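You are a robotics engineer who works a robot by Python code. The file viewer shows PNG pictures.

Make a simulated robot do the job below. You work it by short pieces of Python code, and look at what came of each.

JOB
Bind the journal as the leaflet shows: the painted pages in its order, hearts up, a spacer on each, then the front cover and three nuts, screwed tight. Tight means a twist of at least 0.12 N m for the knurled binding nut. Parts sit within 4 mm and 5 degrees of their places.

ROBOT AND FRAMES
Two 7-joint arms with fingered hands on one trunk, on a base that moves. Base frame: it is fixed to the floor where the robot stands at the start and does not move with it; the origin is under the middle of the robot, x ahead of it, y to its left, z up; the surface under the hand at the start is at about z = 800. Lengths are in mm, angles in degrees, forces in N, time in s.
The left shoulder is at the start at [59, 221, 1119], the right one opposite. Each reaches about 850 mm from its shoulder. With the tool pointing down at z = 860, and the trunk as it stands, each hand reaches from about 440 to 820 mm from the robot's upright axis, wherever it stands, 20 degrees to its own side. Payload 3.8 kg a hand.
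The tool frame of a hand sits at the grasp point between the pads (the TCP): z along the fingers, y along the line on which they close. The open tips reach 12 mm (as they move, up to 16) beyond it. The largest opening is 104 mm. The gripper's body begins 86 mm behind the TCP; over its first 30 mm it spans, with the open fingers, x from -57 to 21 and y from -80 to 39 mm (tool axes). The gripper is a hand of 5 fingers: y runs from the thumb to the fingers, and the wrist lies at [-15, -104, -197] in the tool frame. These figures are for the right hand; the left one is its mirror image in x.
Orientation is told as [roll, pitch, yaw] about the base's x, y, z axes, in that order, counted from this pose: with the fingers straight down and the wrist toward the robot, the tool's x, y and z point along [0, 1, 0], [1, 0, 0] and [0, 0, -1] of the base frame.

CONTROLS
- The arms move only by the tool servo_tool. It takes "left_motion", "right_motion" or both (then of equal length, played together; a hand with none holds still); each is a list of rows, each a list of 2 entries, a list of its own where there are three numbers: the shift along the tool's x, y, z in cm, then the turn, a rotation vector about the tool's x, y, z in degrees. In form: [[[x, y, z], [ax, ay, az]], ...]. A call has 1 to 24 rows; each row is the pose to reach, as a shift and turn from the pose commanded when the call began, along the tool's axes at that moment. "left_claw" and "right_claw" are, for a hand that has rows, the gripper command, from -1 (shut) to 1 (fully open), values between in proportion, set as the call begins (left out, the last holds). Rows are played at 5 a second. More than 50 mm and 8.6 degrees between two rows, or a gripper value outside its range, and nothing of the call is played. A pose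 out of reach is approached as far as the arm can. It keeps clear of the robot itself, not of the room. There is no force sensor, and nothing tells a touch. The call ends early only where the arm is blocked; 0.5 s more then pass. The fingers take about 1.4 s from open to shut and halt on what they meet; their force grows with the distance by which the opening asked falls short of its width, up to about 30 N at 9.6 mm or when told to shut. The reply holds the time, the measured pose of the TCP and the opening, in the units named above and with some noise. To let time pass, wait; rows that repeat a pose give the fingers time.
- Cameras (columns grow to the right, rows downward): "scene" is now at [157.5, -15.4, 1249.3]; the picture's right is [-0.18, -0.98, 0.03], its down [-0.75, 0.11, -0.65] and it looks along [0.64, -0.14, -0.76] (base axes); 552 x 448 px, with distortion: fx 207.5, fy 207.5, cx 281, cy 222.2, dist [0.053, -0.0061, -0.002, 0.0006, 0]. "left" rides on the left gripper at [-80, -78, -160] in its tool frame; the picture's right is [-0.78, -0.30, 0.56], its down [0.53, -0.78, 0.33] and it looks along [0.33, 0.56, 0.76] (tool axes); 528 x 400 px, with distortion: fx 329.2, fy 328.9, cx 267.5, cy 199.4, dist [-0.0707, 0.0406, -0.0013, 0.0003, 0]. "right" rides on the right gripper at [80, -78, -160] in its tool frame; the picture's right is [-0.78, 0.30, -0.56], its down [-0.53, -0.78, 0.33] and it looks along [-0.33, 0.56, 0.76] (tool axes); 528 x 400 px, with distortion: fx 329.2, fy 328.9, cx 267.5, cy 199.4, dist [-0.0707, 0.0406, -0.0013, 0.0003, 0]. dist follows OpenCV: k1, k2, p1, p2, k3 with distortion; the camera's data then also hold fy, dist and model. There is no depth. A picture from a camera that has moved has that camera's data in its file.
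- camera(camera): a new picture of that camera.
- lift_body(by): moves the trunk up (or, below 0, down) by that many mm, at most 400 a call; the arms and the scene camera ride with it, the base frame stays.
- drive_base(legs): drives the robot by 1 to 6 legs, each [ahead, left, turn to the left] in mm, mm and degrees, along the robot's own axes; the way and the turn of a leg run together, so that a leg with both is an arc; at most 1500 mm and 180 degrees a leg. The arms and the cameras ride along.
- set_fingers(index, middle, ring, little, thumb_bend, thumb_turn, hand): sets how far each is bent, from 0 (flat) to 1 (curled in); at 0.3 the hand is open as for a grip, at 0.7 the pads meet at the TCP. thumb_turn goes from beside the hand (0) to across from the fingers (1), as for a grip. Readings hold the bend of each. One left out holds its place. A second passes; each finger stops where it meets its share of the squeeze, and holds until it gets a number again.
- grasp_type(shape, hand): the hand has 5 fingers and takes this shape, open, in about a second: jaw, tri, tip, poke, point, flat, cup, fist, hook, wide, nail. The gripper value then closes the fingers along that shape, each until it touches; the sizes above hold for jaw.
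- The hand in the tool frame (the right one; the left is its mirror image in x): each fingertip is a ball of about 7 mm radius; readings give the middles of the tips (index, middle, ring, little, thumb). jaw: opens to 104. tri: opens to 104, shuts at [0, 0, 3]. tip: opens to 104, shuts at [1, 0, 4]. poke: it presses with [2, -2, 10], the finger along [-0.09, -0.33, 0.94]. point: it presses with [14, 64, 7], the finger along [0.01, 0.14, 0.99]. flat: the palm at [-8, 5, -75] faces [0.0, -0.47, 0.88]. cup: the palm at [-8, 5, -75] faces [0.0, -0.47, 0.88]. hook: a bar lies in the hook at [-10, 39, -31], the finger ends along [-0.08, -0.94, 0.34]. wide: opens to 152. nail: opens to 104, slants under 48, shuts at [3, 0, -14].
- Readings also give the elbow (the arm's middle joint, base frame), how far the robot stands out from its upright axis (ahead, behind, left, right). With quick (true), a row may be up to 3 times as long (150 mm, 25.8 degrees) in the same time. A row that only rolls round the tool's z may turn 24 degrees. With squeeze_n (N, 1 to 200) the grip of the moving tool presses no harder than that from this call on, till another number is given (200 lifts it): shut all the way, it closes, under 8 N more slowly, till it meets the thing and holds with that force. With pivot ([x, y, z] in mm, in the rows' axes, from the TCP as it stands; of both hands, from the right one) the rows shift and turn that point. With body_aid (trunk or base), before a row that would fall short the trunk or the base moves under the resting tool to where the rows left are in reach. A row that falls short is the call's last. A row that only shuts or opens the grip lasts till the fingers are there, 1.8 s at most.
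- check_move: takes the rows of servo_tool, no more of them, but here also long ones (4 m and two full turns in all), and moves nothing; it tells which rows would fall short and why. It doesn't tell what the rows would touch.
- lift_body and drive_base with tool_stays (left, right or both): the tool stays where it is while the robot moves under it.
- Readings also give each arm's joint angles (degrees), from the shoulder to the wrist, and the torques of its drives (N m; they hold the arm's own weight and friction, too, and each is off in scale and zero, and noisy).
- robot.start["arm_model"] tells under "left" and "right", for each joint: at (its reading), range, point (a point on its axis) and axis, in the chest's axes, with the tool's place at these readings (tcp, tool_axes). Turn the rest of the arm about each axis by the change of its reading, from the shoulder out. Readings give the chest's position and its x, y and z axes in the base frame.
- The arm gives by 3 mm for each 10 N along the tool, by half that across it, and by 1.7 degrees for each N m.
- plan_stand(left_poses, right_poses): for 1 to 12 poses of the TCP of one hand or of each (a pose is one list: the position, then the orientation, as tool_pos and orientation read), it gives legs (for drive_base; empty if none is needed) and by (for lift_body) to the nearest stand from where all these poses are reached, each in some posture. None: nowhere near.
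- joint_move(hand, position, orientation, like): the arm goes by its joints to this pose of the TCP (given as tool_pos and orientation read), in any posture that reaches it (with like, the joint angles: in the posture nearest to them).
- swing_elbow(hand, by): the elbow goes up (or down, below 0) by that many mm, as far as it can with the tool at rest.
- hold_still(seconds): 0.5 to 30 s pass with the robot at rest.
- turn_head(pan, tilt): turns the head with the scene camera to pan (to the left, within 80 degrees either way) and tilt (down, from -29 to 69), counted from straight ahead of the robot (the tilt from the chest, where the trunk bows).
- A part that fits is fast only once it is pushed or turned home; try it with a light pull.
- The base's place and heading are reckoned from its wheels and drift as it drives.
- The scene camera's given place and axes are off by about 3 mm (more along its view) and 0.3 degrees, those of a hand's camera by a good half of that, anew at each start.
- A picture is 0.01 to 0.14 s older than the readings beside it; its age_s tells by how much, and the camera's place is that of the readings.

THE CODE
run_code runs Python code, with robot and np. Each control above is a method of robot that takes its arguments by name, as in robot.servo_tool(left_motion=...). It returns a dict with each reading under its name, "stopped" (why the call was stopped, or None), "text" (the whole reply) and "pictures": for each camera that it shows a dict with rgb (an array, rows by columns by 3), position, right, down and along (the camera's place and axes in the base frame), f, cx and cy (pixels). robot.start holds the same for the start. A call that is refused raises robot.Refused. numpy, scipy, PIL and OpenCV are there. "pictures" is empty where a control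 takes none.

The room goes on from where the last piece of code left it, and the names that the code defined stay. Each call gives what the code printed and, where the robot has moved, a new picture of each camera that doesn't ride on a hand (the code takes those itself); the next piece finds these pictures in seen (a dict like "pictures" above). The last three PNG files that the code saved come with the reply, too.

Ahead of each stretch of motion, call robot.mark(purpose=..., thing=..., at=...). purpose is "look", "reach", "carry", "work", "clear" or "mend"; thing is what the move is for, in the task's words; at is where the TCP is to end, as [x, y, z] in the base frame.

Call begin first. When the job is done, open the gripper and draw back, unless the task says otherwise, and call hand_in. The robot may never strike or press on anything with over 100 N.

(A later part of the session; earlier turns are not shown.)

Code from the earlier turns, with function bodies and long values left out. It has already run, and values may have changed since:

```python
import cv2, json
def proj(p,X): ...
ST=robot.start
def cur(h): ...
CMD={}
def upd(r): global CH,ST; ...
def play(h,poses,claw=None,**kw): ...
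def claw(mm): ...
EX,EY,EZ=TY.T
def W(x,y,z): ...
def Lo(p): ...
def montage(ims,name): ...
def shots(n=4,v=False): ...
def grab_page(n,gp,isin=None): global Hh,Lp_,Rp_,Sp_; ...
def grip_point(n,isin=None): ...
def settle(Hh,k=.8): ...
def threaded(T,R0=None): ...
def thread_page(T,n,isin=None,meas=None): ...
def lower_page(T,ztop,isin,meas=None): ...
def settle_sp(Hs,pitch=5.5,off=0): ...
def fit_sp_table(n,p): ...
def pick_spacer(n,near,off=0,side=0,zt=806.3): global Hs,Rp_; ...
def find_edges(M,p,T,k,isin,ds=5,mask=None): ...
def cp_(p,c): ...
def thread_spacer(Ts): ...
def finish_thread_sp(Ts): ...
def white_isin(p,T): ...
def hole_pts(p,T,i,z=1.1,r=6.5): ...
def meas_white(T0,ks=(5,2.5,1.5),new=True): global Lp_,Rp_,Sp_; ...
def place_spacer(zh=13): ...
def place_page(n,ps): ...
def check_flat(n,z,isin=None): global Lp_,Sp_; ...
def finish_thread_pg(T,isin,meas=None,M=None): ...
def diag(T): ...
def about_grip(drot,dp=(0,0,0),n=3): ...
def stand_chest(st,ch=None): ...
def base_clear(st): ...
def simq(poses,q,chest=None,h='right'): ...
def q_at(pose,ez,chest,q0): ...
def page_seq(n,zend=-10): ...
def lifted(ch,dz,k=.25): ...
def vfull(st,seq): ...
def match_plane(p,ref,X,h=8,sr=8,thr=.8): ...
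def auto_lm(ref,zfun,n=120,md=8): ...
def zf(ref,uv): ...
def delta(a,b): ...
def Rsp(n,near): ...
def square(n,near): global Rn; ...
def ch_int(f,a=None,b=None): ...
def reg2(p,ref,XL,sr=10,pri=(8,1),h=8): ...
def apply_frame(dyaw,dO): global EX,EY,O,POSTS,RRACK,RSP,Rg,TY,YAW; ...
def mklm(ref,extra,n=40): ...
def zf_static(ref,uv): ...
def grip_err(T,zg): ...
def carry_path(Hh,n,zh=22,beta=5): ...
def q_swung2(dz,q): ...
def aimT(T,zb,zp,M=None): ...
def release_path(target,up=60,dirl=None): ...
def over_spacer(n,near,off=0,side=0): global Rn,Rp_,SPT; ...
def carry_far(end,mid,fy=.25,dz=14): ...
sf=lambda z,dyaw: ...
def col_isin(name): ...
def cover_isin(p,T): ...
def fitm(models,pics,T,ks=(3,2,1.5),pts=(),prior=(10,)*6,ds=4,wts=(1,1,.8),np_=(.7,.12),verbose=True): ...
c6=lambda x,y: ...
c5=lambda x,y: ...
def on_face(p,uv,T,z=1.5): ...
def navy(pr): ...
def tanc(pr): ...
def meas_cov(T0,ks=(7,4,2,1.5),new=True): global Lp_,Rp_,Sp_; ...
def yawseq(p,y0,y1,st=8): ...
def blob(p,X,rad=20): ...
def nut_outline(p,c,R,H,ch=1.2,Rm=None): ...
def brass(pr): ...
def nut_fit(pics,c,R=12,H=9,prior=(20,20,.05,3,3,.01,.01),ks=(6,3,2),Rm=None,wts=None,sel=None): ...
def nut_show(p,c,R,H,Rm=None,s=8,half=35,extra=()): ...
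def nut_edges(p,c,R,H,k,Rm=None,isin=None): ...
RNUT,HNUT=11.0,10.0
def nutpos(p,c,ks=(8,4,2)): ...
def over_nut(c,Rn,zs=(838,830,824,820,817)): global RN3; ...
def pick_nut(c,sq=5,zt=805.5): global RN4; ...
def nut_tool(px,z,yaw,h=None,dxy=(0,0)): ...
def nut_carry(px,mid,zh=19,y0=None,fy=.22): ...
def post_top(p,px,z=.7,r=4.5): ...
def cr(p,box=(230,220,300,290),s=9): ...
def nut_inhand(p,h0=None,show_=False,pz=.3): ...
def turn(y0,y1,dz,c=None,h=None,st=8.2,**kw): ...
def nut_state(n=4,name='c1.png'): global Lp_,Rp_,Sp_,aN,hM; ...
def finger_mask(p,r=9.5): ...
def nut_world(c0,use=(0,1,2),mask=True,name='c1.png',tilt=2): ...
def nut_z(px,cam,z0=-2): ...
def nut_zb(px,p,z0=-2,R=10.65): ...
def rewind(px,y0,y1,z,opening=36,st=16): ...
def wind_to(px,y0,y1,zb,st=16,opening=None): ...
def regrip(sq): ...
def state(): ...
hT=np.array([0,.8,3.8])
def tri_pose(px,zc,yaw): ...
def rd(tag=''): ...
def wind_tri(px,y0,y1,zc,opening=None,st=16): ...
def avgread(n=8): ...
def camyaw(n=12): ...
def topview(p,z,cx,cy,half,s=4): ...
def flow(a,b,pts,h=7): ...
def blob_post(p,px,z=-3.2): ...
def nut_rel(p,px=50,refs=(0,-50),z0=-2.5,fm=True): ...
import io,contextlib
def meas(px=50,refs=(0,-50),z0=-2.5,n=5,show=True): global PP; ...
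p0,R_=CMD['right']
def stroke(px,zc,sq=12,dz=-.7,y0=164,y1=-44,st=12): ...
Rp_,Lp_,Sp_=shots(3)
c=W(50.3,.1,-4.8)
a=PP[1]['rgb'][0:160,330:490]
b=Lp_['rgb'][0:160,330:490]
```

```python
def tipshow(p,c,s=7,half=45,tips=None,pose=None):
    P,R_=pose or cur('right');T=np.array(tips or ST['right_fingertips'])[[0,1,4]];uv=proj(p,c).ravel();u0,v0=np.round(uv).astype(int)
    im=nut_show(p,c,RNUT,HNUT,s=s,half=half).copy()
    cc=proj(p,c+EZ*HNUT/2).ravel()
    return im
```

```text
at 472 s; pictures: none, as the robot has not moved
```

```python
def tipshow(p,c,s=7,half=45,tips=None,pose=None,idx=(0,1,4)):
    P,R_=pose or cur('right');T=np.array(tips or ST['right_fingertips'])[list(idx)]
    im=nut_show(p,c,RNUT,HNUT,s=s,half=half);u0,v0=(proj(p,np.array(c)+EZ*HNUT/2)-half).astype(int);u0=max(u0,0);v0=max(v0,0)
    for t in T:
        X=P+R_@t;uv=proj(p,X);r=p['f']*7/((X-p['position'])@p['along'])
        cv2.circle(im,(int((uv[0]-u0+.5)*s),int((uv[1]-v0+.5)*s)),int(r*s),(255,0,0),1)
    return im
c=W(49.2,0,-5)
for q in (Rp_,Lp_): q['_n']=None
im=tipshow(Rp_,c,s=8,half=45);g=(255*(im/255.)**.6).astype(np.uint8)
montage([g,(255*(tipshow(Lp_,c,s=12,half=30)/255.)**.6).astype(np.uint8)],'c1.png')
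print(ST['text'])
```

```text
time: 471.5
left_tool_pos: [474.0, 147.8, 1061.4]
left_orientation: [7.2, 0.9, -59.8]
left_opening: 4.8
left_shape: jaw
left_bend: [0.68, 0.68, 0.68, 0.68, 0.68, 1.0]
left_fingertips: [[-5.9, 9.1, 4.0], [10.9, 9.9, 4.3], [27.7, 9.9, -1.3], [42.8, 12.4, -11.7], [-0.2, -10.1, 2.5]]
left_joint angles: [67.2, 35.9, -51.7, 105.7, 80.5, -79.6, -22.8]
left_joint torques: [14.19, 0.05, 7.3, 1.53, 0.21, 0.65, -0.02]
left_elbow: [159.4, 394.7, 1125.9]
right_tool_pos: [519.5, -58.1, 870.4]
right_orientation: [0.0, -0.2, 163.7]
right_opening: 9.0
right_shape: tri
right_bend: [0.65, 0.71, 1.0, 1.0, 0.66, 1.0]
right_fingertips: [[7.9, 12.9, 4.3], [-10.3, 3.5, 2.3], [-25.0, -7.3, -61.4], [-35.8, -7.4, -67.1], [0.7, -10.6, 1.8]]
right_joint angles: [52.6, 33.6, -50.6, 75.7, 89.6, -106.8, -108.0]
right_joint torques: [8.59, 4.42, 5.01, 3.0, 0.99, -1.44, 0.44]
right_elbow: [390.8, -309.7, 1065.9]
right joints allow a turn about the tool's z of: [200.0, -80.0]
trunk travel left (down, up): [-296.0, 160.0]
robot x, y, heading: [46.7, -44.6, 20.1]
stands out: [595.0, 382.0, 452.0, 443.0]
chest position: [37.6, -49.8, 1225.0]
chest axes: [[0.9362, 0.3444, -0.0699], [-0.3453, 0.9385, -0.0005], [0.0655, 0.0246, 0.9976]]
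head pan, tilt: [-10.4, 39.4]
at 472 s; pictures: c1.png
```

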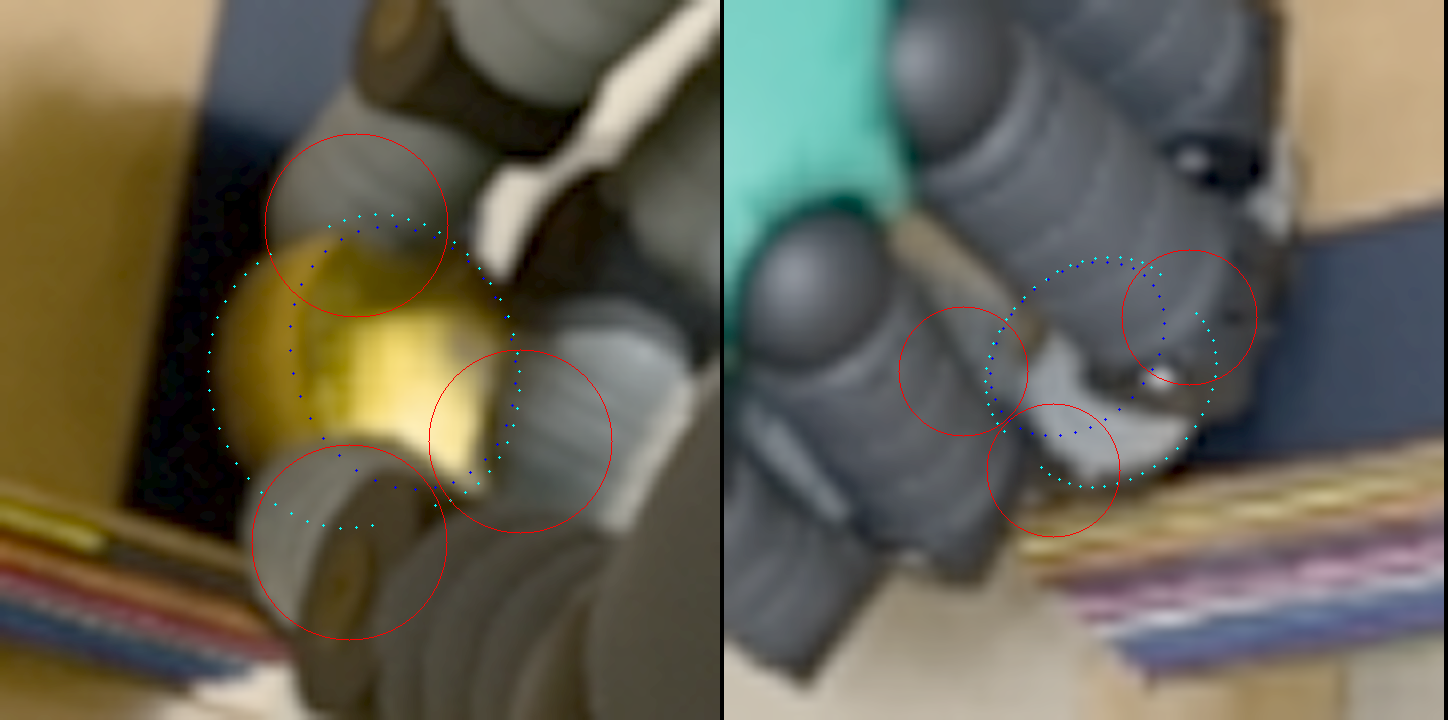

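```python
robot.mark(purpose="mend",thing="knurled binding nut on the far post",at=list(W(50,0,17)))
p0,R_=CMD['right']
play('right',[(p0,R_),(p0+EZ*2,R_),(p0+EZ*8,R_),(p0+EZ*13,R_)],claw=claw(40),squeeze_n=200);rd()
upd(robot.grasp_type(shape='tip',hand='right'));print(ST['right_fingertips'])
p0,R_=CMD['right']
play('right',[(p0-EZ*1,R_)]*1+[(p0-EZ*2,R_)]*4,claw=claw(36));rd();print(ST['right_fingertips'])
PP=shots(5)
for k in (0,1):
    try:
        with contextlib.redirect_stdout(io.StringIO()) as f: o=nut_rel(PP[k],50,(0,-50),-4.5)
        print(k,o)
    except Exception as e: print(e)
c=W(49.2,0,-4.5)
montage([tipshow(PP[0],c,s=5,half=60,idx=(0,4)),tipshow(PP[1],c,s=8,half=38,idx=(0,4)),tipshow(PP[2],c,s=12,half=25,idx=(0,4))],'c1.png')
```

```text
t 474.2 [51.6 -0.7 16.8] d [-0.6  0.6  0.2] [-0.1, -0.3, 163.8] 40.0 [9.5, 27.5, 4.1] [-8.8, 27.3, 4.4] [0.2, -27.0, 2.9] [1.09, -0.25, 0.23]
[[0.6, 57.6, 2.1], [-9.3, -3.1, -42.3], [-24.4, -6.1, -55.6], [-35.3, -7.6, -61.7], [0.4, -58.7, 1.5]]
 t 478.2 [51.  -0.2 14.9] d [0.1 0.2 0.1] [-0.1, -0.3, 163.8] 37.1 [-0.2, 24.9, 3.9] [-8.1, -3.7, -47.5] [0.6, -25.2, 2.9] [0.97, -0.25, 0.22]
[[-0.2, 24.9, 3.9], [-8.1, -3.7, -47.5], [-24.4, -6.1, -55.6], [-35.3, -7.6, -61.7], [0.6, -25.2, 2.9]]
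0 {'a': array([-0.2, -0.8]), 'b': array([-51.62,   0.26]), 'z': np.float64(-1.23), 'res': array([0.21, 0.14])}
1 {'a': array([-0.56,  0.03]), 'b': array([-50.44,  -0.06]), 'z': np.float64(-2.85), 'res': array([-1.44, -1.28])}
at 478 s; pictures: scene, c1.png
```

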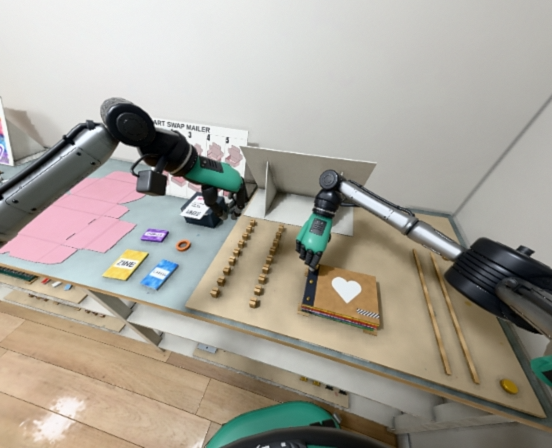

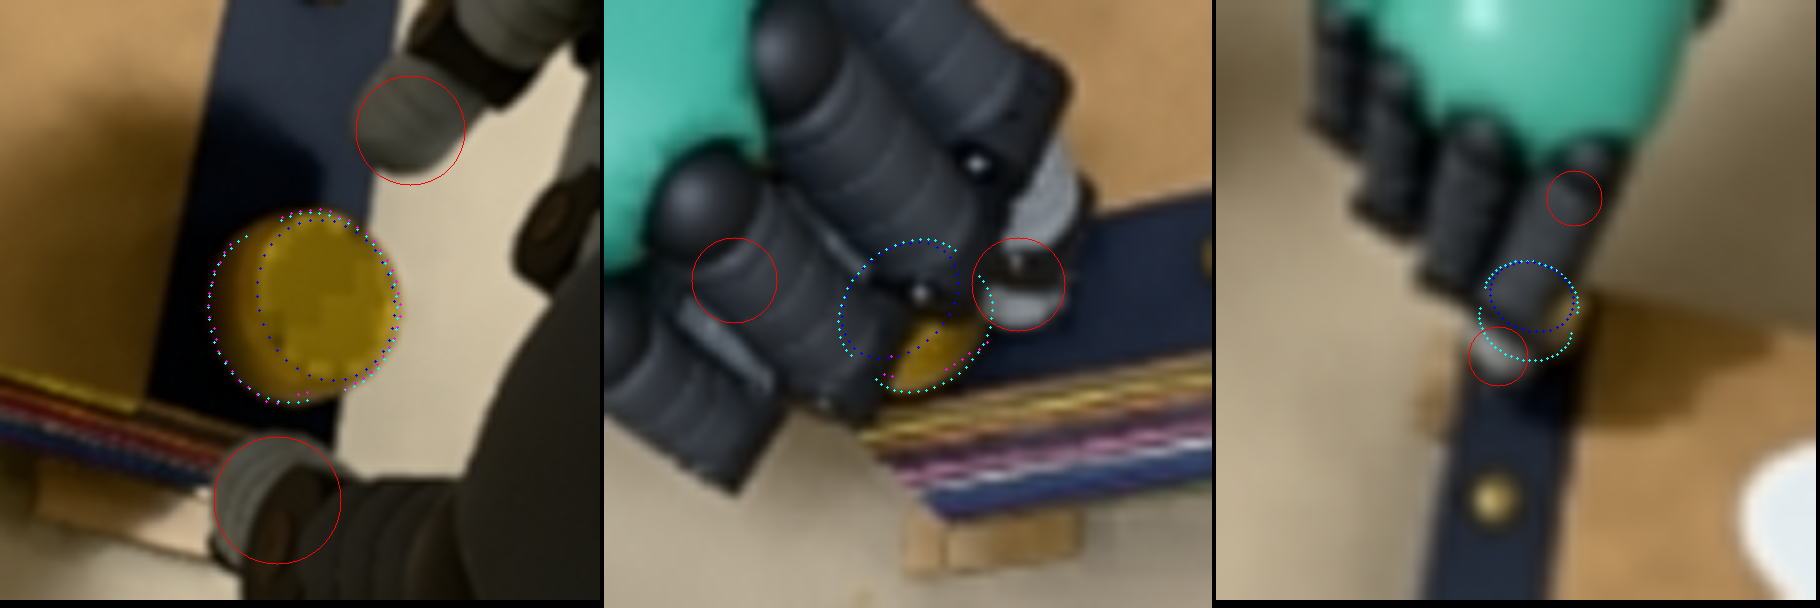

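```python
robot.mark(purpose="work",thing="knurled binding nut on the far post",at=list(W(50,0,3.5)))
hT=np.array([.3,0,3.4]);JX=-.6
pe,Re=tri_pose(50+JX,0.,164);p0,R_=CMD['right']
play('right',[((p0+pe)/2,Re),(pe+EZ*1.5,Re),(pe,Re)]);rd()
regrip(12);rd()
PP=shots(3);c=W(49.5,0,-4.5)
montage([tipshow(PP[0],c,s=6,half=45,idx=(0,4)),tipshow(PP[1],c,s=8,half=34,idx=(0,4))],'c1.png')
```

```text
t 479.3 [48.8  1.8  5.6] d [ 0.9 -1.4 -2.2] [0.0, -0.4, 163.7] 37.1 [-0.2, 24.9, 3.9] [-8.1, -3.7, -47.5] [0.6, -25.2, 2.9] [0.68, -0.06, 0.07]
grip 480.8 4.3 [-0.6, 12.2, 4.9] [-2.1, -14.8, 4.5] [50.   3.8  6.8] [8.49, 5.68, 4.75, 1.72, -0.26, -1.05, 0.46]
 t 480.8 [50.   3.8  6.8] d [-0.2 -3.4 -3.4] [-0.2, -0.4, 163.6] 4.3 [-0.6, 12.2, 4.9] [-8.1, -3.7, -47.5] [-2.1, -14.8, 4.5] [-0.26, -1.05, 0.46]
at 482 s; pictures: scene, c1.png
```

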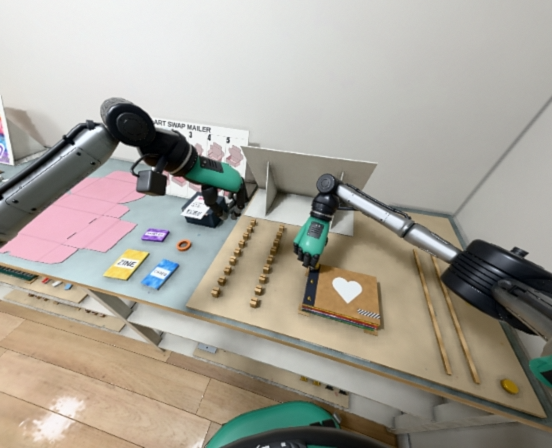

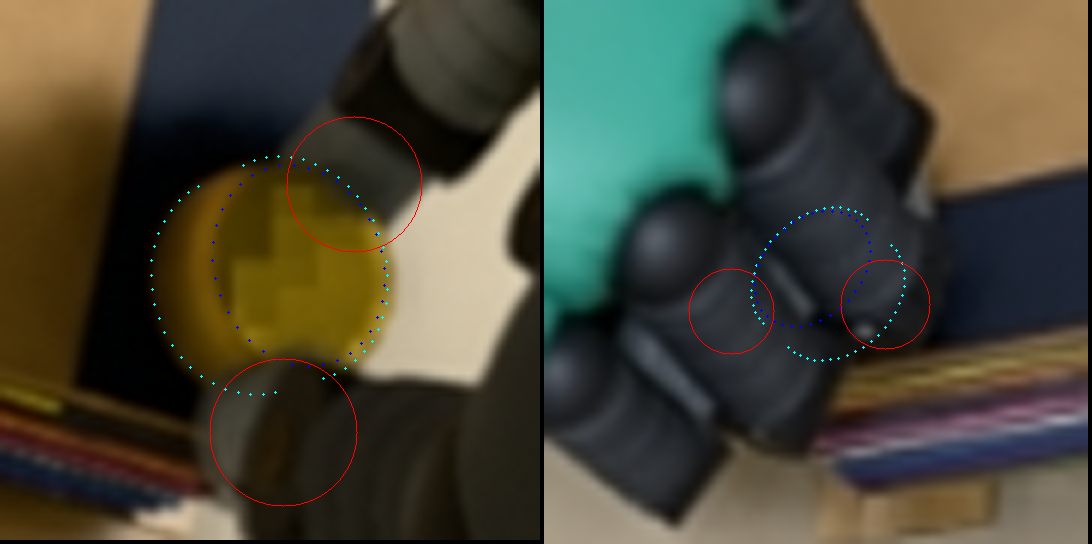

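```python
def settle(pose,tol=.8,n=3,g=.8):
    for i in range(n):
        e=pose[0]-cur('right')[0]
        if np.linalg.norm(e[:2])<tol and abs(e[2])<tol: break
        play('right',[(CMD['right'][0]+g*e,pose[1])]);rd('  settle')
p0,R_=CMD['right']
play('right',[(p0,R_)]*2,claw=claw(32),squeeze_n=200);rd()
settle((pe,Re))
PP=shots(3);c=W(49.5,0,-4.5)
montage([tipshow(PP[0],c,s=6,half=50,idx=(0,4)),tipshow(PP[1],c,s=8,half=37,idx=(0,4))],'c1.png')
```

```text
t 483.3 [50.2  2.8  5.3] d [-0.5 -2.4 -1.9] [0.2, -0.3, 163.9] 33.7 [0.0, 24.3, 4.0] [-7.9, -4.3, -48.3] [-0.4, -23.3, 3.1] [0.36, -0.37, 0.12]
  settle t 483.9 [50.  -0.5  3.8] d [-0.7 -1.1 -1.9] [-0.1, -0.3, 163.7] 33.8 [0.0, 24.3, 4.0] [-7.9, -4.3, -48.3] [-0.4, -23.3, 3.1] [-0.04, -0.54, 0.19]
  settle t 484.3 [50.1 -0.7  3.4] d [-1.  -0.2 -1.8] [-0.1, -0.4, 163.7] 33.8 [0.0, 24.3, 4.0] [-7.9, -4.3, -48.3] [-0.4, -23.3, 3.1] [0.01, -0.43, 0.14]
  settle t 485.1 [47.9  1.8  3.1] d [ 0.9 -1.8 -1.5] [0.1, -0.4, 163.8] 30.5 [-0.6, 22.5, 4.4] [-7.9, -4.3, -48.3] [-0.4, -23.3, 3.1] [-0.4, -0.34, 0.13]
at 487 s; pictures: scene, c1.png
```

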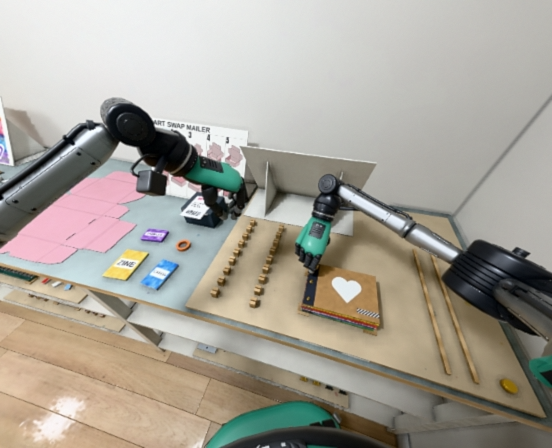

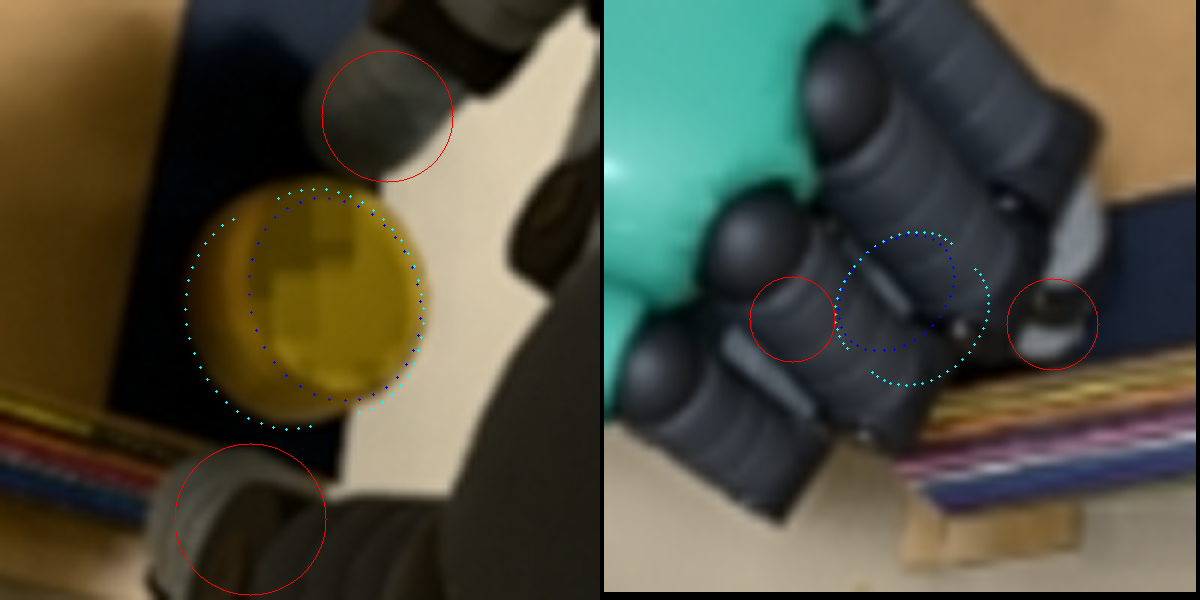

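```python
regrip(8);rd()
turn(164,80,0,c=W(49.5,.1,-.4),h=hT,st=8.4);rd()
z=meas(z0=-5,show=False);c=W(49.5,0,z)
montage([tipshow(PP[0],c,s=6,half=45,idx=(0,4)),tipshow(PP[1],c,s=10,half=27,idx=(0,4)),topview(PP[0],-7.1,10,-10,67)],'c1.png')
```

```text
grip 490.6 8.6 [1.4, 13.1, 4.9] [-0.9, -16.8, 3.9] [51.1  3.6  4.5] [8.5, 6.36, 5.2, 1.44, -0.57, -0.75, 0.26]
 t 490.6 [51.1  3.6  4.5] d [-2.2 -3.6 -2.9] [-0.1, -0.2, 163.8] 8.6 [1.4, 13.1, 4.9] [-8.1, -2.4, -47.4] [-0.9, -16.8, 3.9] [-0.57, -0.75, 0.26]
 t 493.6 [56.3  0.9  4.5] d [-6.5 -0.9 -1.5] [-0.3, -0.3, 79.5] 5.0 [0.9, 9.0, 4.5] [-8.4, -2.0, -58.5] [-6.0, -7.6, 0.9] [2.39, -1.39, 0.61]
  cam 0 {'a': array([-0.68, -0.4 ]), 'b': array([-50.27,  -0.15]), 'z': np.float64(-3.9), 'res': array([-0.21,  0.26])} nut n [40] res 0.29 R,
  cam 1 {'a': array([-0.74, -0.07]), 'b': array([-50.76,   0.05]), 'z': np.float64(-3.32), 'res': array([0.12, 0.1 ])} nut n [37] res 0.345 R
nut z -3.61
at 494 s; pictures: scene, c1.png
```

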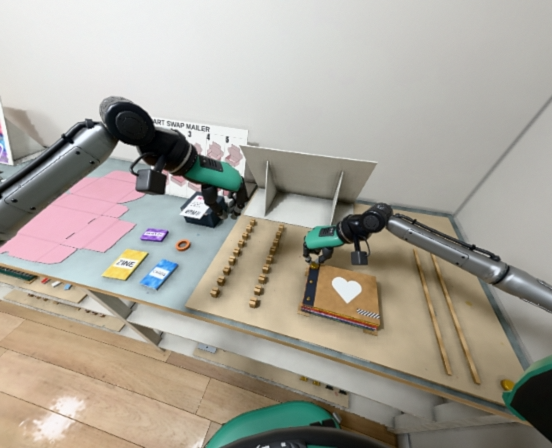

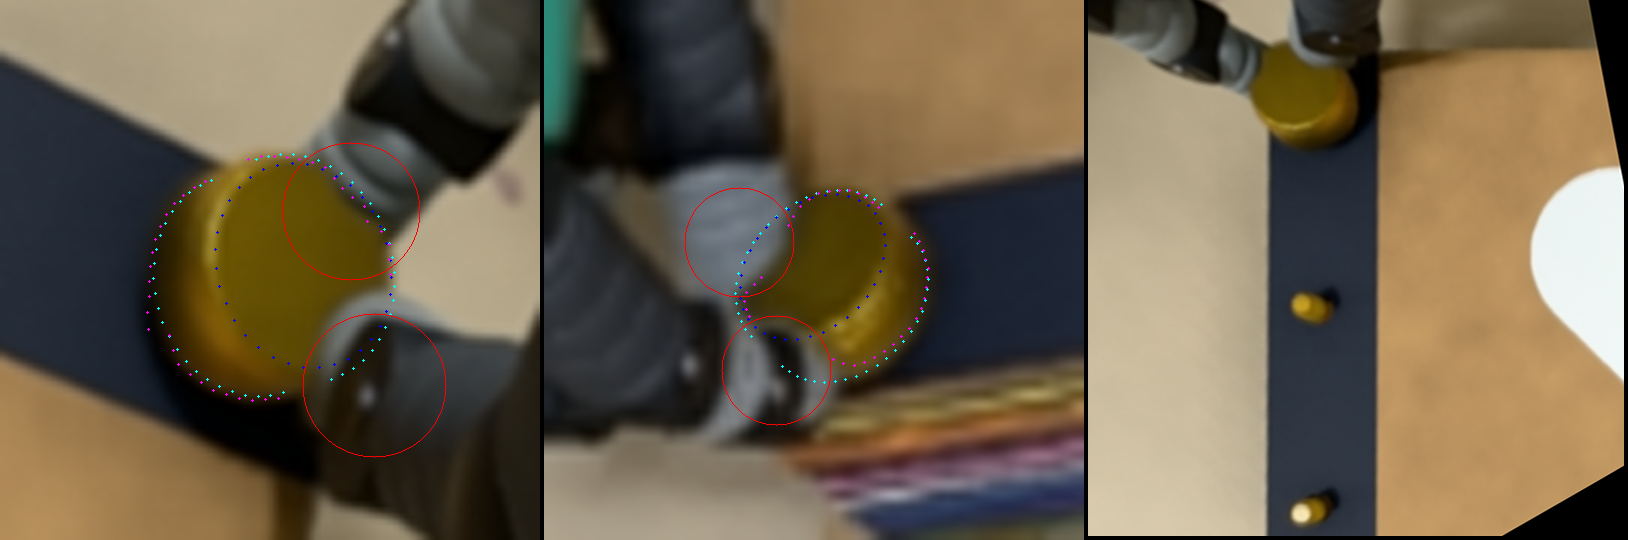

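```python
robot.mark(purpose="mend",thing="knurled binding nut on the far post",at=list(W(50,0,21)))
p0,R_=CMD['right']
play('right',[(p0,R_),(p0+EZ*1,R_),(p0+EZ*3,R_),(p0+EZ*10,R_),(p0+EZ*18,R_)],claw=claw(44),squeeze_n=200);rd()
upd(robot.grasp_type(shape='tri',hand='right'))
hT=np.array([-.3,-.3,3.5])
robot.mark(purpose="work",thing="knurled binding nut on the far post",at=list(W(50,0,5)))
pe,Re=tri_pose(49.2,1.0,80)
play('right',[(pe+EZ*z_,Re) for z_ in (13,9,5,2,0)],claw=claw(38));rd()
z=meas(z0=-3.6,show=False);c=W(49.4,0,z)
montage([tipshow(PP[0],c,s=5,half=55),tipshow(PP[1],c,s=8,half=34),topview(PP[0],-7.1,10,-10,67)],'c1.png')
```

```text
t 496.8 [50.   1.8 21.7] d [-0.2 -1.7 -0.7] [0.2, 0.0, 79.8] 42.9 [-0.1, 28.9, 4.0] [-9.6, -4.3, -47.3] [-0.1, -29.6, 3.2] [0.57, 0.45, 0.21]
 t 499.3 [47.6  1.5  5.6] d [ 1.6 -1.1 -1.1] [0.2, 0.0, 79.8] 38.8 [9.8, 26.1, 4.1] [-8.9, 26.4, 4.3] [0.8, -28.0, 2.7] [0.52, 0.52, 0.12]
  cam 0 {'a': array([-0.22, -1.34]), 'b': array([-49.59,  -1.11]), 'z': np.float64(-4.27), 'res': array([-0.12,  0.16])} nut n [49] res 0.185 R
  cam 1 {'a': array([-0.88,  0.36]), 'b': array([-50.68,   0.19]), 'z': np.float64(-2.29), 'res': array([-0.32, -0.28])} nut n [50] res 0.26 R,
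nut z -3.28
at 499 s; pictures: scene, c1.png
```

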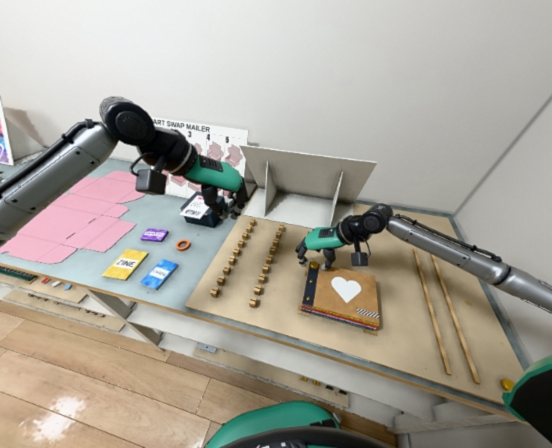

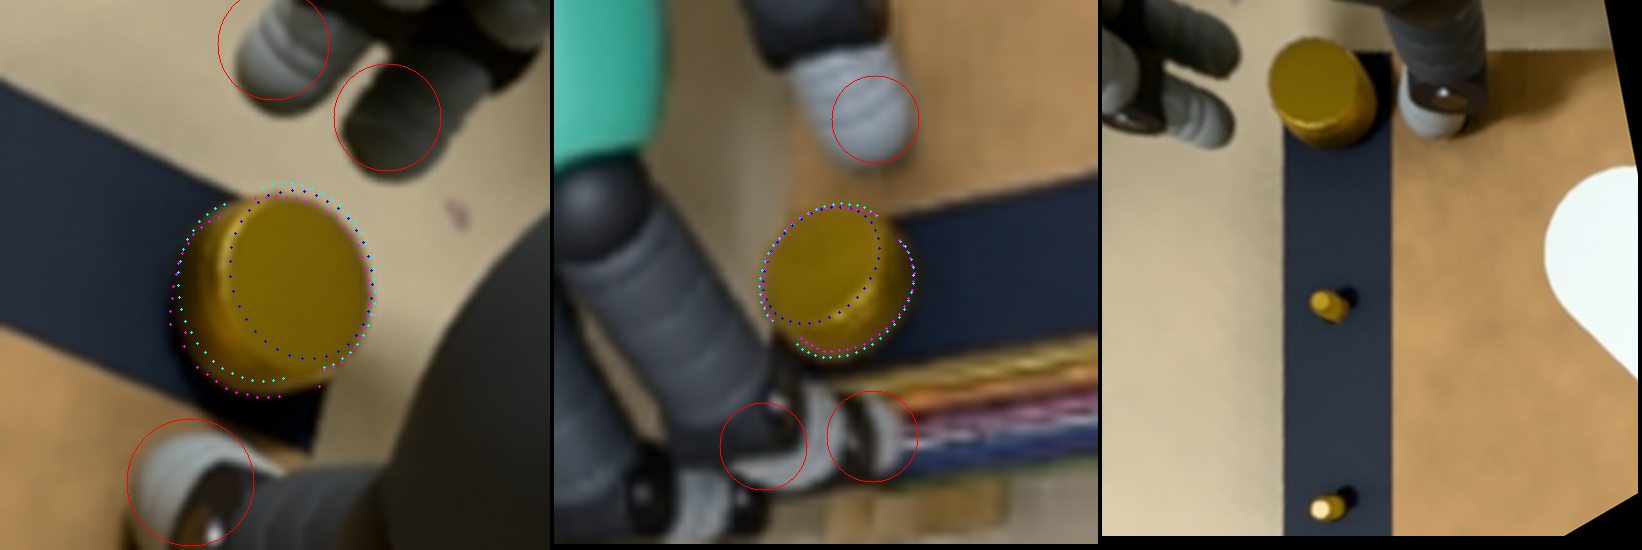

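```python
def inhand_xy(p,zb):
    P,R_=cur('right');p['_mask']=None
    with contextlib.redirect_stdout(io.StringIO()): c,R,H,Rm=nut_fit([p],W(PXC,0,zb),RNUT,HNUT,prior=(5,5,.01,.02,.02,.01,.01),ks=(4,2.5,1.5))
    return ((c-P)@R_).round(2)
PXC=49.4
print(inhand_xy(PP[0],-3.3),inhand_xy(PP[0],-4.3))
print(ST['right_joint torques'])
```

```text
[-1.86 -3.18  8.88] [-2.32 -2.69  9.88]
[7.57, 7.12, 8.48, 3.52, 0.52, 0.52, 0.12]
at 499 s; pictures: none, as the robot has not moved
```

```python
p0,R_=CMD['right']
play('right',[(p0,R_)],claw=claw(8),squeeze_n=30);rd();print(ST['right_joint torques']);a1=camyaw(1);Q1=shots(4)
i1=[tipshow(Q1[0],c,s=4,half=50),tipshow(Q1[1],c,s=7,half=29)]
turn(80,64,0,c=W(49.5,.1,1.0),h=hT,st=4);rd();print(ST['right_joint torques']);a2=camyaw(1);Q2=shots(4)
montage(i1+[tipshow(Q2[0],c,s=4,half=50),tipshow(Q2[1],c,s=7,half=29)],'c1.png')
pts=[W(0,0,-3),W(-50,0,-3),W(-64,13,-45),W(15,-55,-7),W(-35,-85,-7)]
for nm,q in (('grip',Q1[1]),('twist',Q2[1])): print(nm,[o[1] for o in flow(PP[1],q,pts)],blob_post(q,0).round(2),blob_post(q,-50).round(2))
```

```text
t 500.6 [47.4  0.8  5. ] d [ 1.8 -0.4 -0.5] [0.2, 0.0, 79.8] 15.0 [9.2, 10.2, 3.0] [-10.6, 14.9, 3.3] [1.2, -15.5, 1.5] [0.18, 0.97, 0.06]
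[8.7, 6.68, 9.7, 3.4, 0.18, 0.97, 0.06]
  rot in tool axes [0.1  0.16 0.34] sd [0. 0. 0.] pos sd [0. 0. 0.]
 t 501.9 [46.7  1.6  5.4] d [ 2.6 -1.1 -0.9] [0.1, 0.0, 64.0] 14.0 [9.2, 10.2, 3.0] [-10.6, 14.9, 3.3] [1.1, -15.7, 1.9] [-0.68, 1.04, 0.12]
[8.37, 7.51, 10.17, 3.35, -0.68, 1.04, 0.12]
  rot in tool axes [-0.05  0.12 -0.  ] sd [0. 0. 0.] pos sd [0. 0. 0.]
grip [[-0.85, 0.57], [-1.0, 0.56], [-0.18, 0.32], [-0.47, 0.38], [-0.53, 0.53]] [ 0.01  0.99 -3.2 ] [-49.82   0.87  -3.2 ]
twist [[-0.81, 0.55], [-0.92, 0.64], [-0.27, 0.33], [-0.57, 0.5], [-0.58, 0.61]] [ 0.04  0.96 -3.2 ] [-49.79   0.99  -3.2 ]
at 502 s; pictures: scene, c1.png
```

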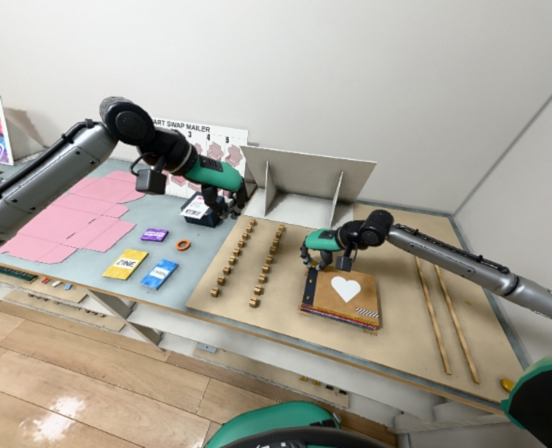

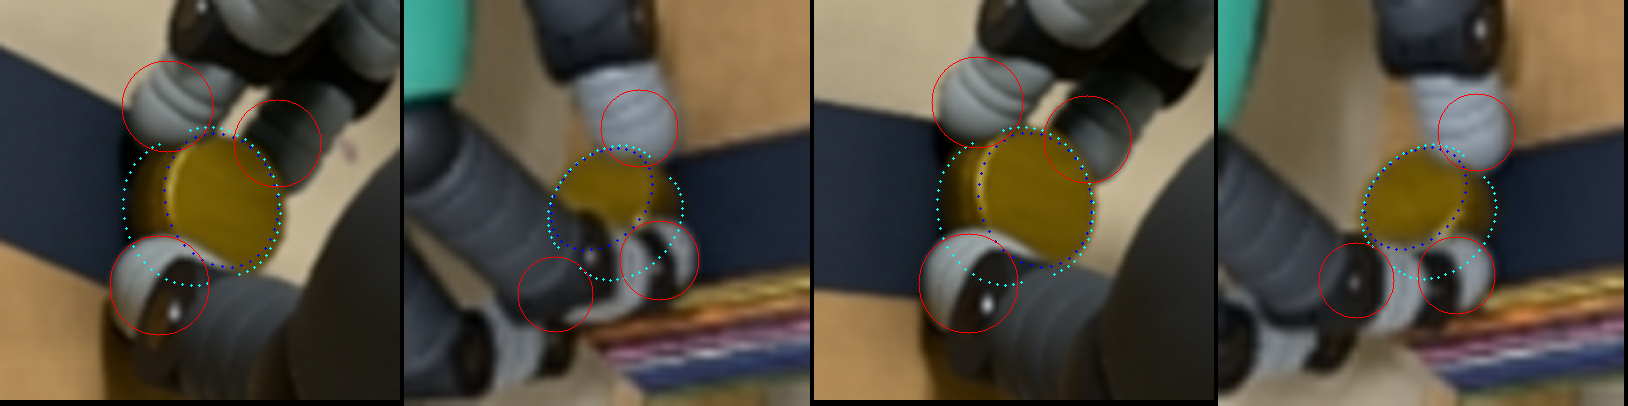

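```python
ims=[]
for y0,y1 in ((64,40),(40,10)):
    turn(y0,y1,0,c=W(49.5,.1,1.0),h=hT,st=6);rd();print(ST['right_joint torques']);camyaw(1);Q2=shots(4)
    ims+=[tipshow(Q2[0],c,s=4,half=50),tipshow(Q2[1],c,s=7,half=29)]
    print([o[1] for o in flow(PP[1],Q2[1],pts)],blob_post(Q2[1],0).round(2),blob_post(Q2[1],-50).round(2))
montage(ims,'c1.png')
```

```text
t 503.2 [49.4  3.1  6.2] d [ 0.1 -2.5 -1.7] [0.4, -0.2, 39.6] 14.4 [9.2, 10.2, 3.0] [-8.5, 14.0, 3.1] [-0.1, -15.7, 2.3] [-1.43, 0.21, 0.03]
[8.07, 7.53, 9.17, 3.02, -1.43, 0.21, 0.03]
  rot in tool axes [-0.13  0.35  0.38] sd [0. 0. 0.] pos sd [0. 0. 0.]
[[-0.81, 0.46], [-1.01, 0.53], [-0.43, 0.43], [-0.67, 0.41], [-0.68, 0.54]] [ 0.07  0.78 -3.2 ] [-49.75   0.88  -3.2 ]
 t 504.6 [49.2  4.1  4.2] d [ 0.5 -3.6  0.3] [0.5, 0.1, 9.6] 14.9 [9.2, 10.2, 3.0] [-8.5, 14.0, 3.1] [-0.1, -15.2, 1.7] [-1.48, -0.47, -0.11]
[6.91, 6.93, 7.3, 3.91, -1.48, -0.47, -0.11]
  rot in tool axes [0.09 0.37 0.49] sd [0. 0. 0.] pos sd [0. 0. 0.]
[[-0.91, 0.16], [-1.01, 0.19], [-0.52, 0.12], None, [-0.69, 0.37]] [ 0.19  0.31 -3.2 ] [-49.75   0.36  -3.2 ]
at 505 s; pictures: scene, c1.png
```

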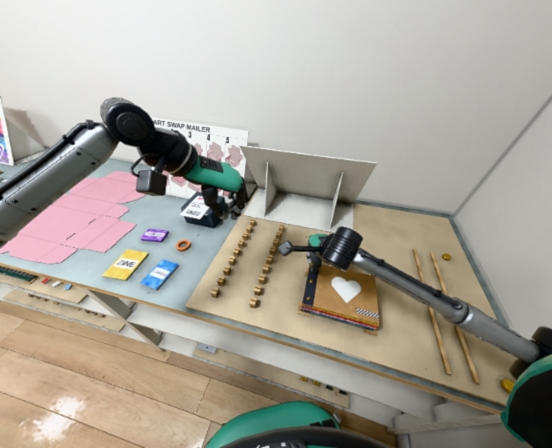

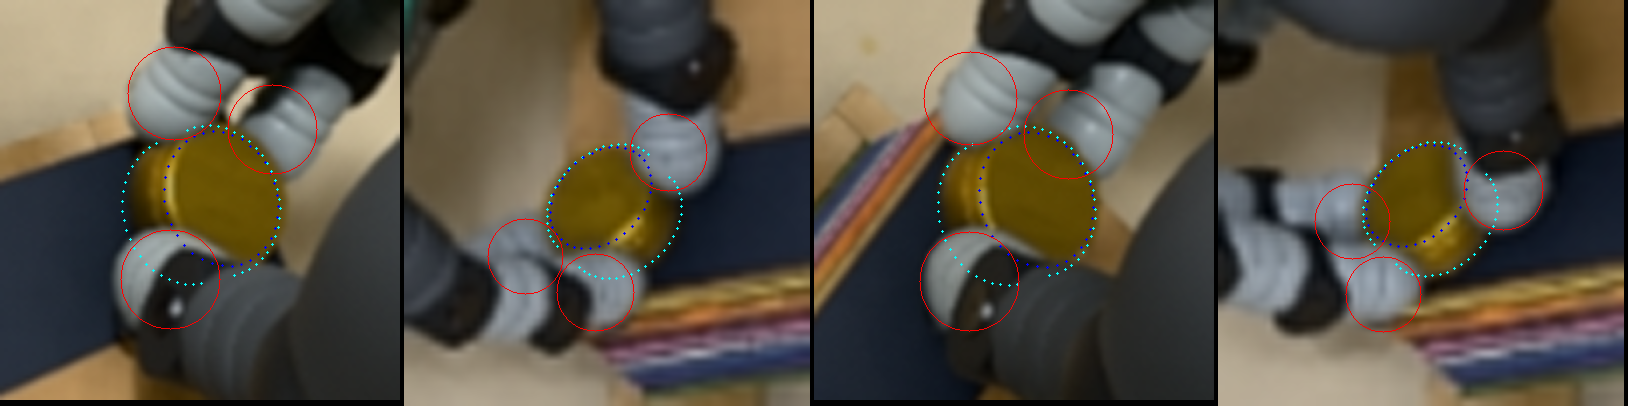

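```python
turn(10,-44,-.3,c=W(49.5,.1,1.0),h=hT,st=8);rd();print(ST['right_joint torques']);camyaw(1)
wind_tri(49.2,-44,80,1.0,opening=38);rd()
z=meas(z0=-3.8,n=8)
```

```text
t 506.5 [50.7  2.4  5.6] d [-0.8 -2.2 -1.4] [0.0, 0.4, -44.6] 14.3 [8.2, 9.8, 2.4] [-10.1, 14.0, 2.7] [-0.1, -15.2, 1.7] [-1.05, -0.93, -0.1]
[5.47, 0.45, 2.59, 4.78, -1.05, -0.93, -0.1]
  rot in tool axes [ 0.35 -0.11  0.44] sd [0. 0. 0.] pos sd [0. 0. 0.]
 t 510.6 [50.2  2.4  4.6] d [-1.  -2.  -0.1] [0.0, -0.2, 79.7] 36.6 [9.0, 26.6, 3.7] [-7.2, 26.0, 3.7] [-0.4, -27.4, 3.2] [0.4, 0.34, 0.13]
  cam 0 {'a': array([-0.11, -0.25]), 'b': array([-49.69,  -0.1 ]), 'z': np.float64(-4.68), 'res': array([-0.13,  0.16])} nut n [47] res 0.225 R
  cam 1 {'a': array([0.04, 0.16]), 'b': array([-49.8 ,   0.11]), 'z': np.float64(-3.15), 'res': array([-0.13, -0.12])} nut n [47] res 0.285 R
nut z -3.92
at 511 s; pictures: scene, c1.png
```

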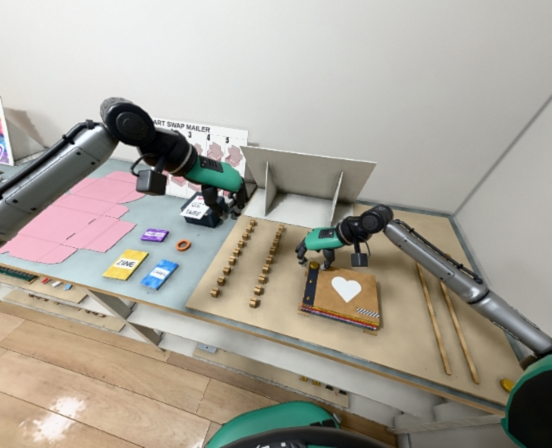

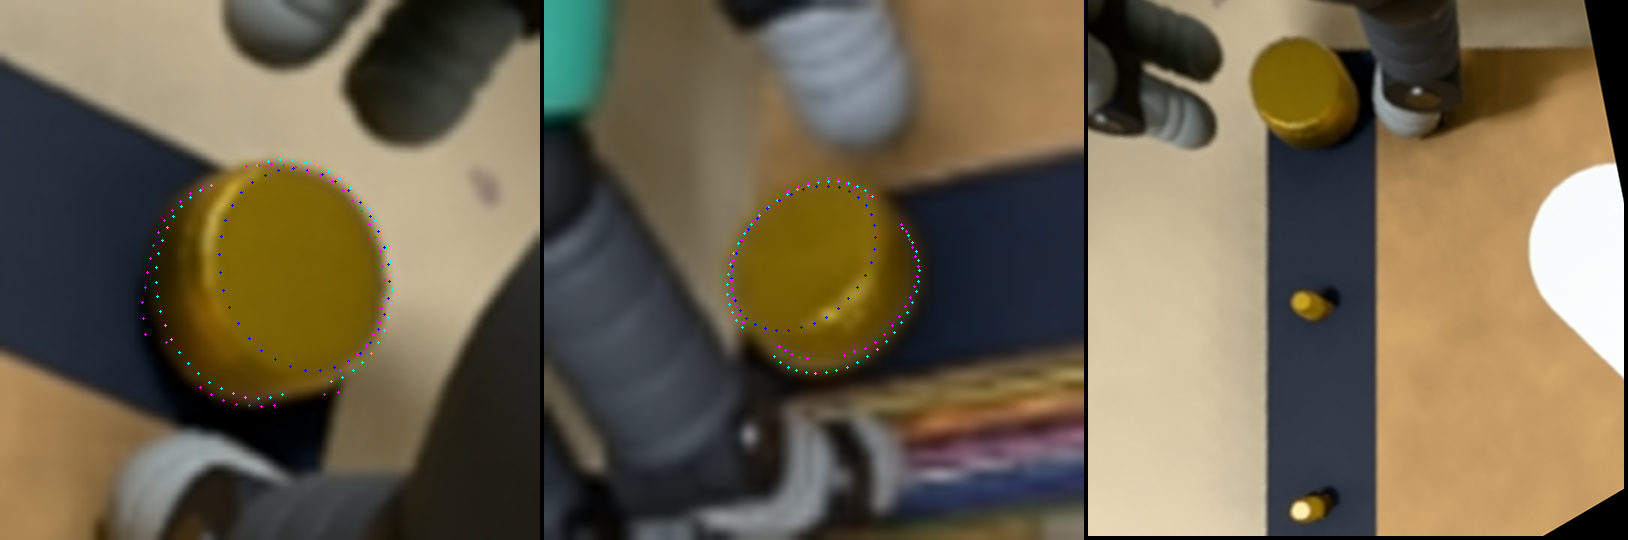

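```python
OPENP=[('s7',PP)]
def firm(op=8):
    p0,R_=CMD['right'];play('right',[(p0,R_)],claw=claw(op),squeeze_n=30);rd(' grip')
wind_tri(49.5,80,164,.8);rd()
firm()
turn(164,-44,-.6,c=W(49.8,.1,.8),h=hT,st=12);rd();camyaw(1)
wind_tri(49.5,-44,80,.6,opening=38);rd()
z=meas(z0=-4.6,n=8);OPENP.append(('s8',PP))
```

```text
t 512.4 [49.4  0.5  4.1] d [ 0.  -0.6  0.2] [-0.1, -0.2, 164.0] 36.6 [9.0, 26.6, 3.7] [-7.2, 26.0, 3.7] [-0.4, -27.4, 3.2] [0.91, -0.16, 0.12]
 grip t 513.8 [51.2  0.6  2.4] d [-1.8 -0.7  1.9] [-0.1, -0.1, 163.9] 12.1 [8.7, 11.7, 3.3] [-9.0, 10.4, 2.9] [0.6, -10.1, 0.5] [1.58, -0.9, 0.42]
 t 518.3 [49.8  1.2  4.4] d [ 0.4 -1.  -0.7] [-0.2, 0.3, -43.8] 9.8 [8.8, 10.9, 4.2] [-8.6, 12.0, 4.1] [0.4, -12.8, 2.5] [-0.67, 0.17, 0.17]
  rot in tool axes [ 0.41 -0.18 -0.08] sd [0. 0. 0.] pos sd [0. 0. 0.]
 t 521.8 [48.6  0.7  4.2] d [ 0.9 -0.3 -0.1] [0.2, 0.1, 79.9] 38.2 [9.0, 26.0, 4.1] [-7.9, 26.3, 3.9] [0.3, -27.0, 2.7] [0.52, 0.32, 0.15]
  cam 0 {'a': array([ 1.95, -1.17]), 'b': array([-47.49,  -1.11]), 'z': np.float64(-4.76), 'res': array([-0.2 ,  0.25])} nut n [49] res 0.28 R,
  cam 1 {'a': array([0.28, 0.03]), 'b': array([-49.48,  -0.06]), 'z': np.float64(-3.29), 'res': array([-0.13, -0.12])} nut n [46] res 0.29 R,
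nut z -4.03
at 522 s; pictures: scene, c1.png
```

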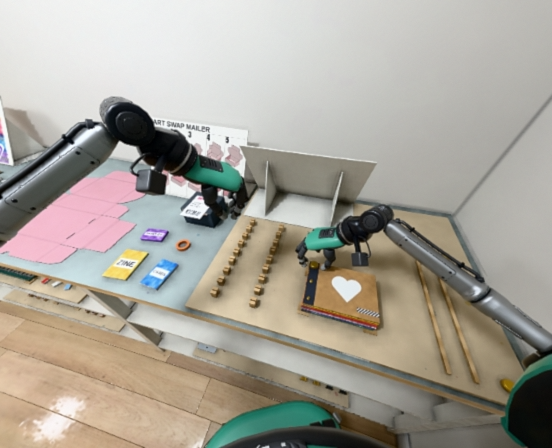

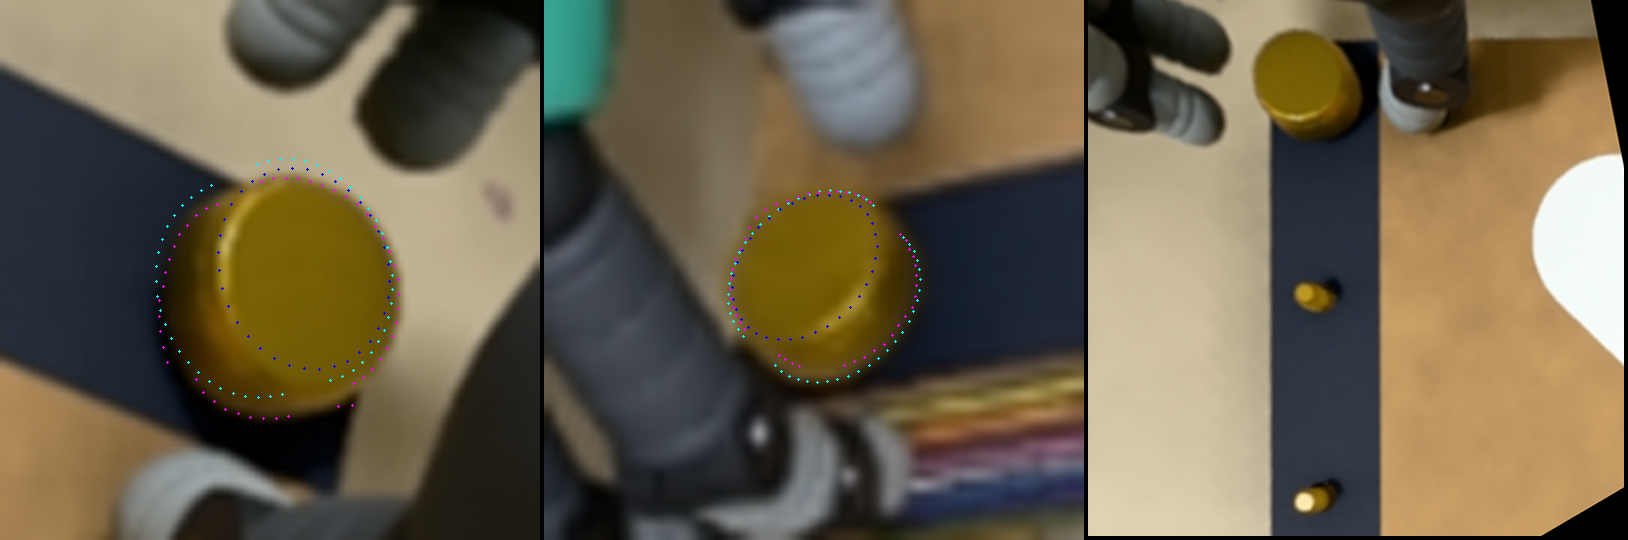

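```python
def tv(p,z,cx,cy,half,s,g=.7,marks=()):
    im=(255*(topview(p,z,cx,cy,half,s)/255.)**g).astype(np.uint8).copy()
    for k in range(-int(half)//2*2,int(half)+1,2):
        a=int((half+k)*s);im[a:a+1,:6 if k%10 else 14]=(255,0,0);im[:6 if k%10 else 14,a:a+1]=(255,0,0)
    return im
p=PP[0];print(Lo(p['position']),Lo(PP[1]['position']))
montage([tv(p,-7.1,1.9,-1.2,12,20),tv(p,-7.1,-47.5,-1.1,12,20),tv(p,-7.1,52,-1.2,20,14)],'c1.png')
p=PP[1]
montage([tv(p,-7.1,0,0,12,20),tv(p,-7.1,-49.5,0,12,20),tv(p,-7.1,50,0,20,14)],'c2.png')
```

```text
[-35.17 -70.07 164.69] [-135.36  205.69  344.86]
at 522 s; pictures: c1.png, c2.png
```

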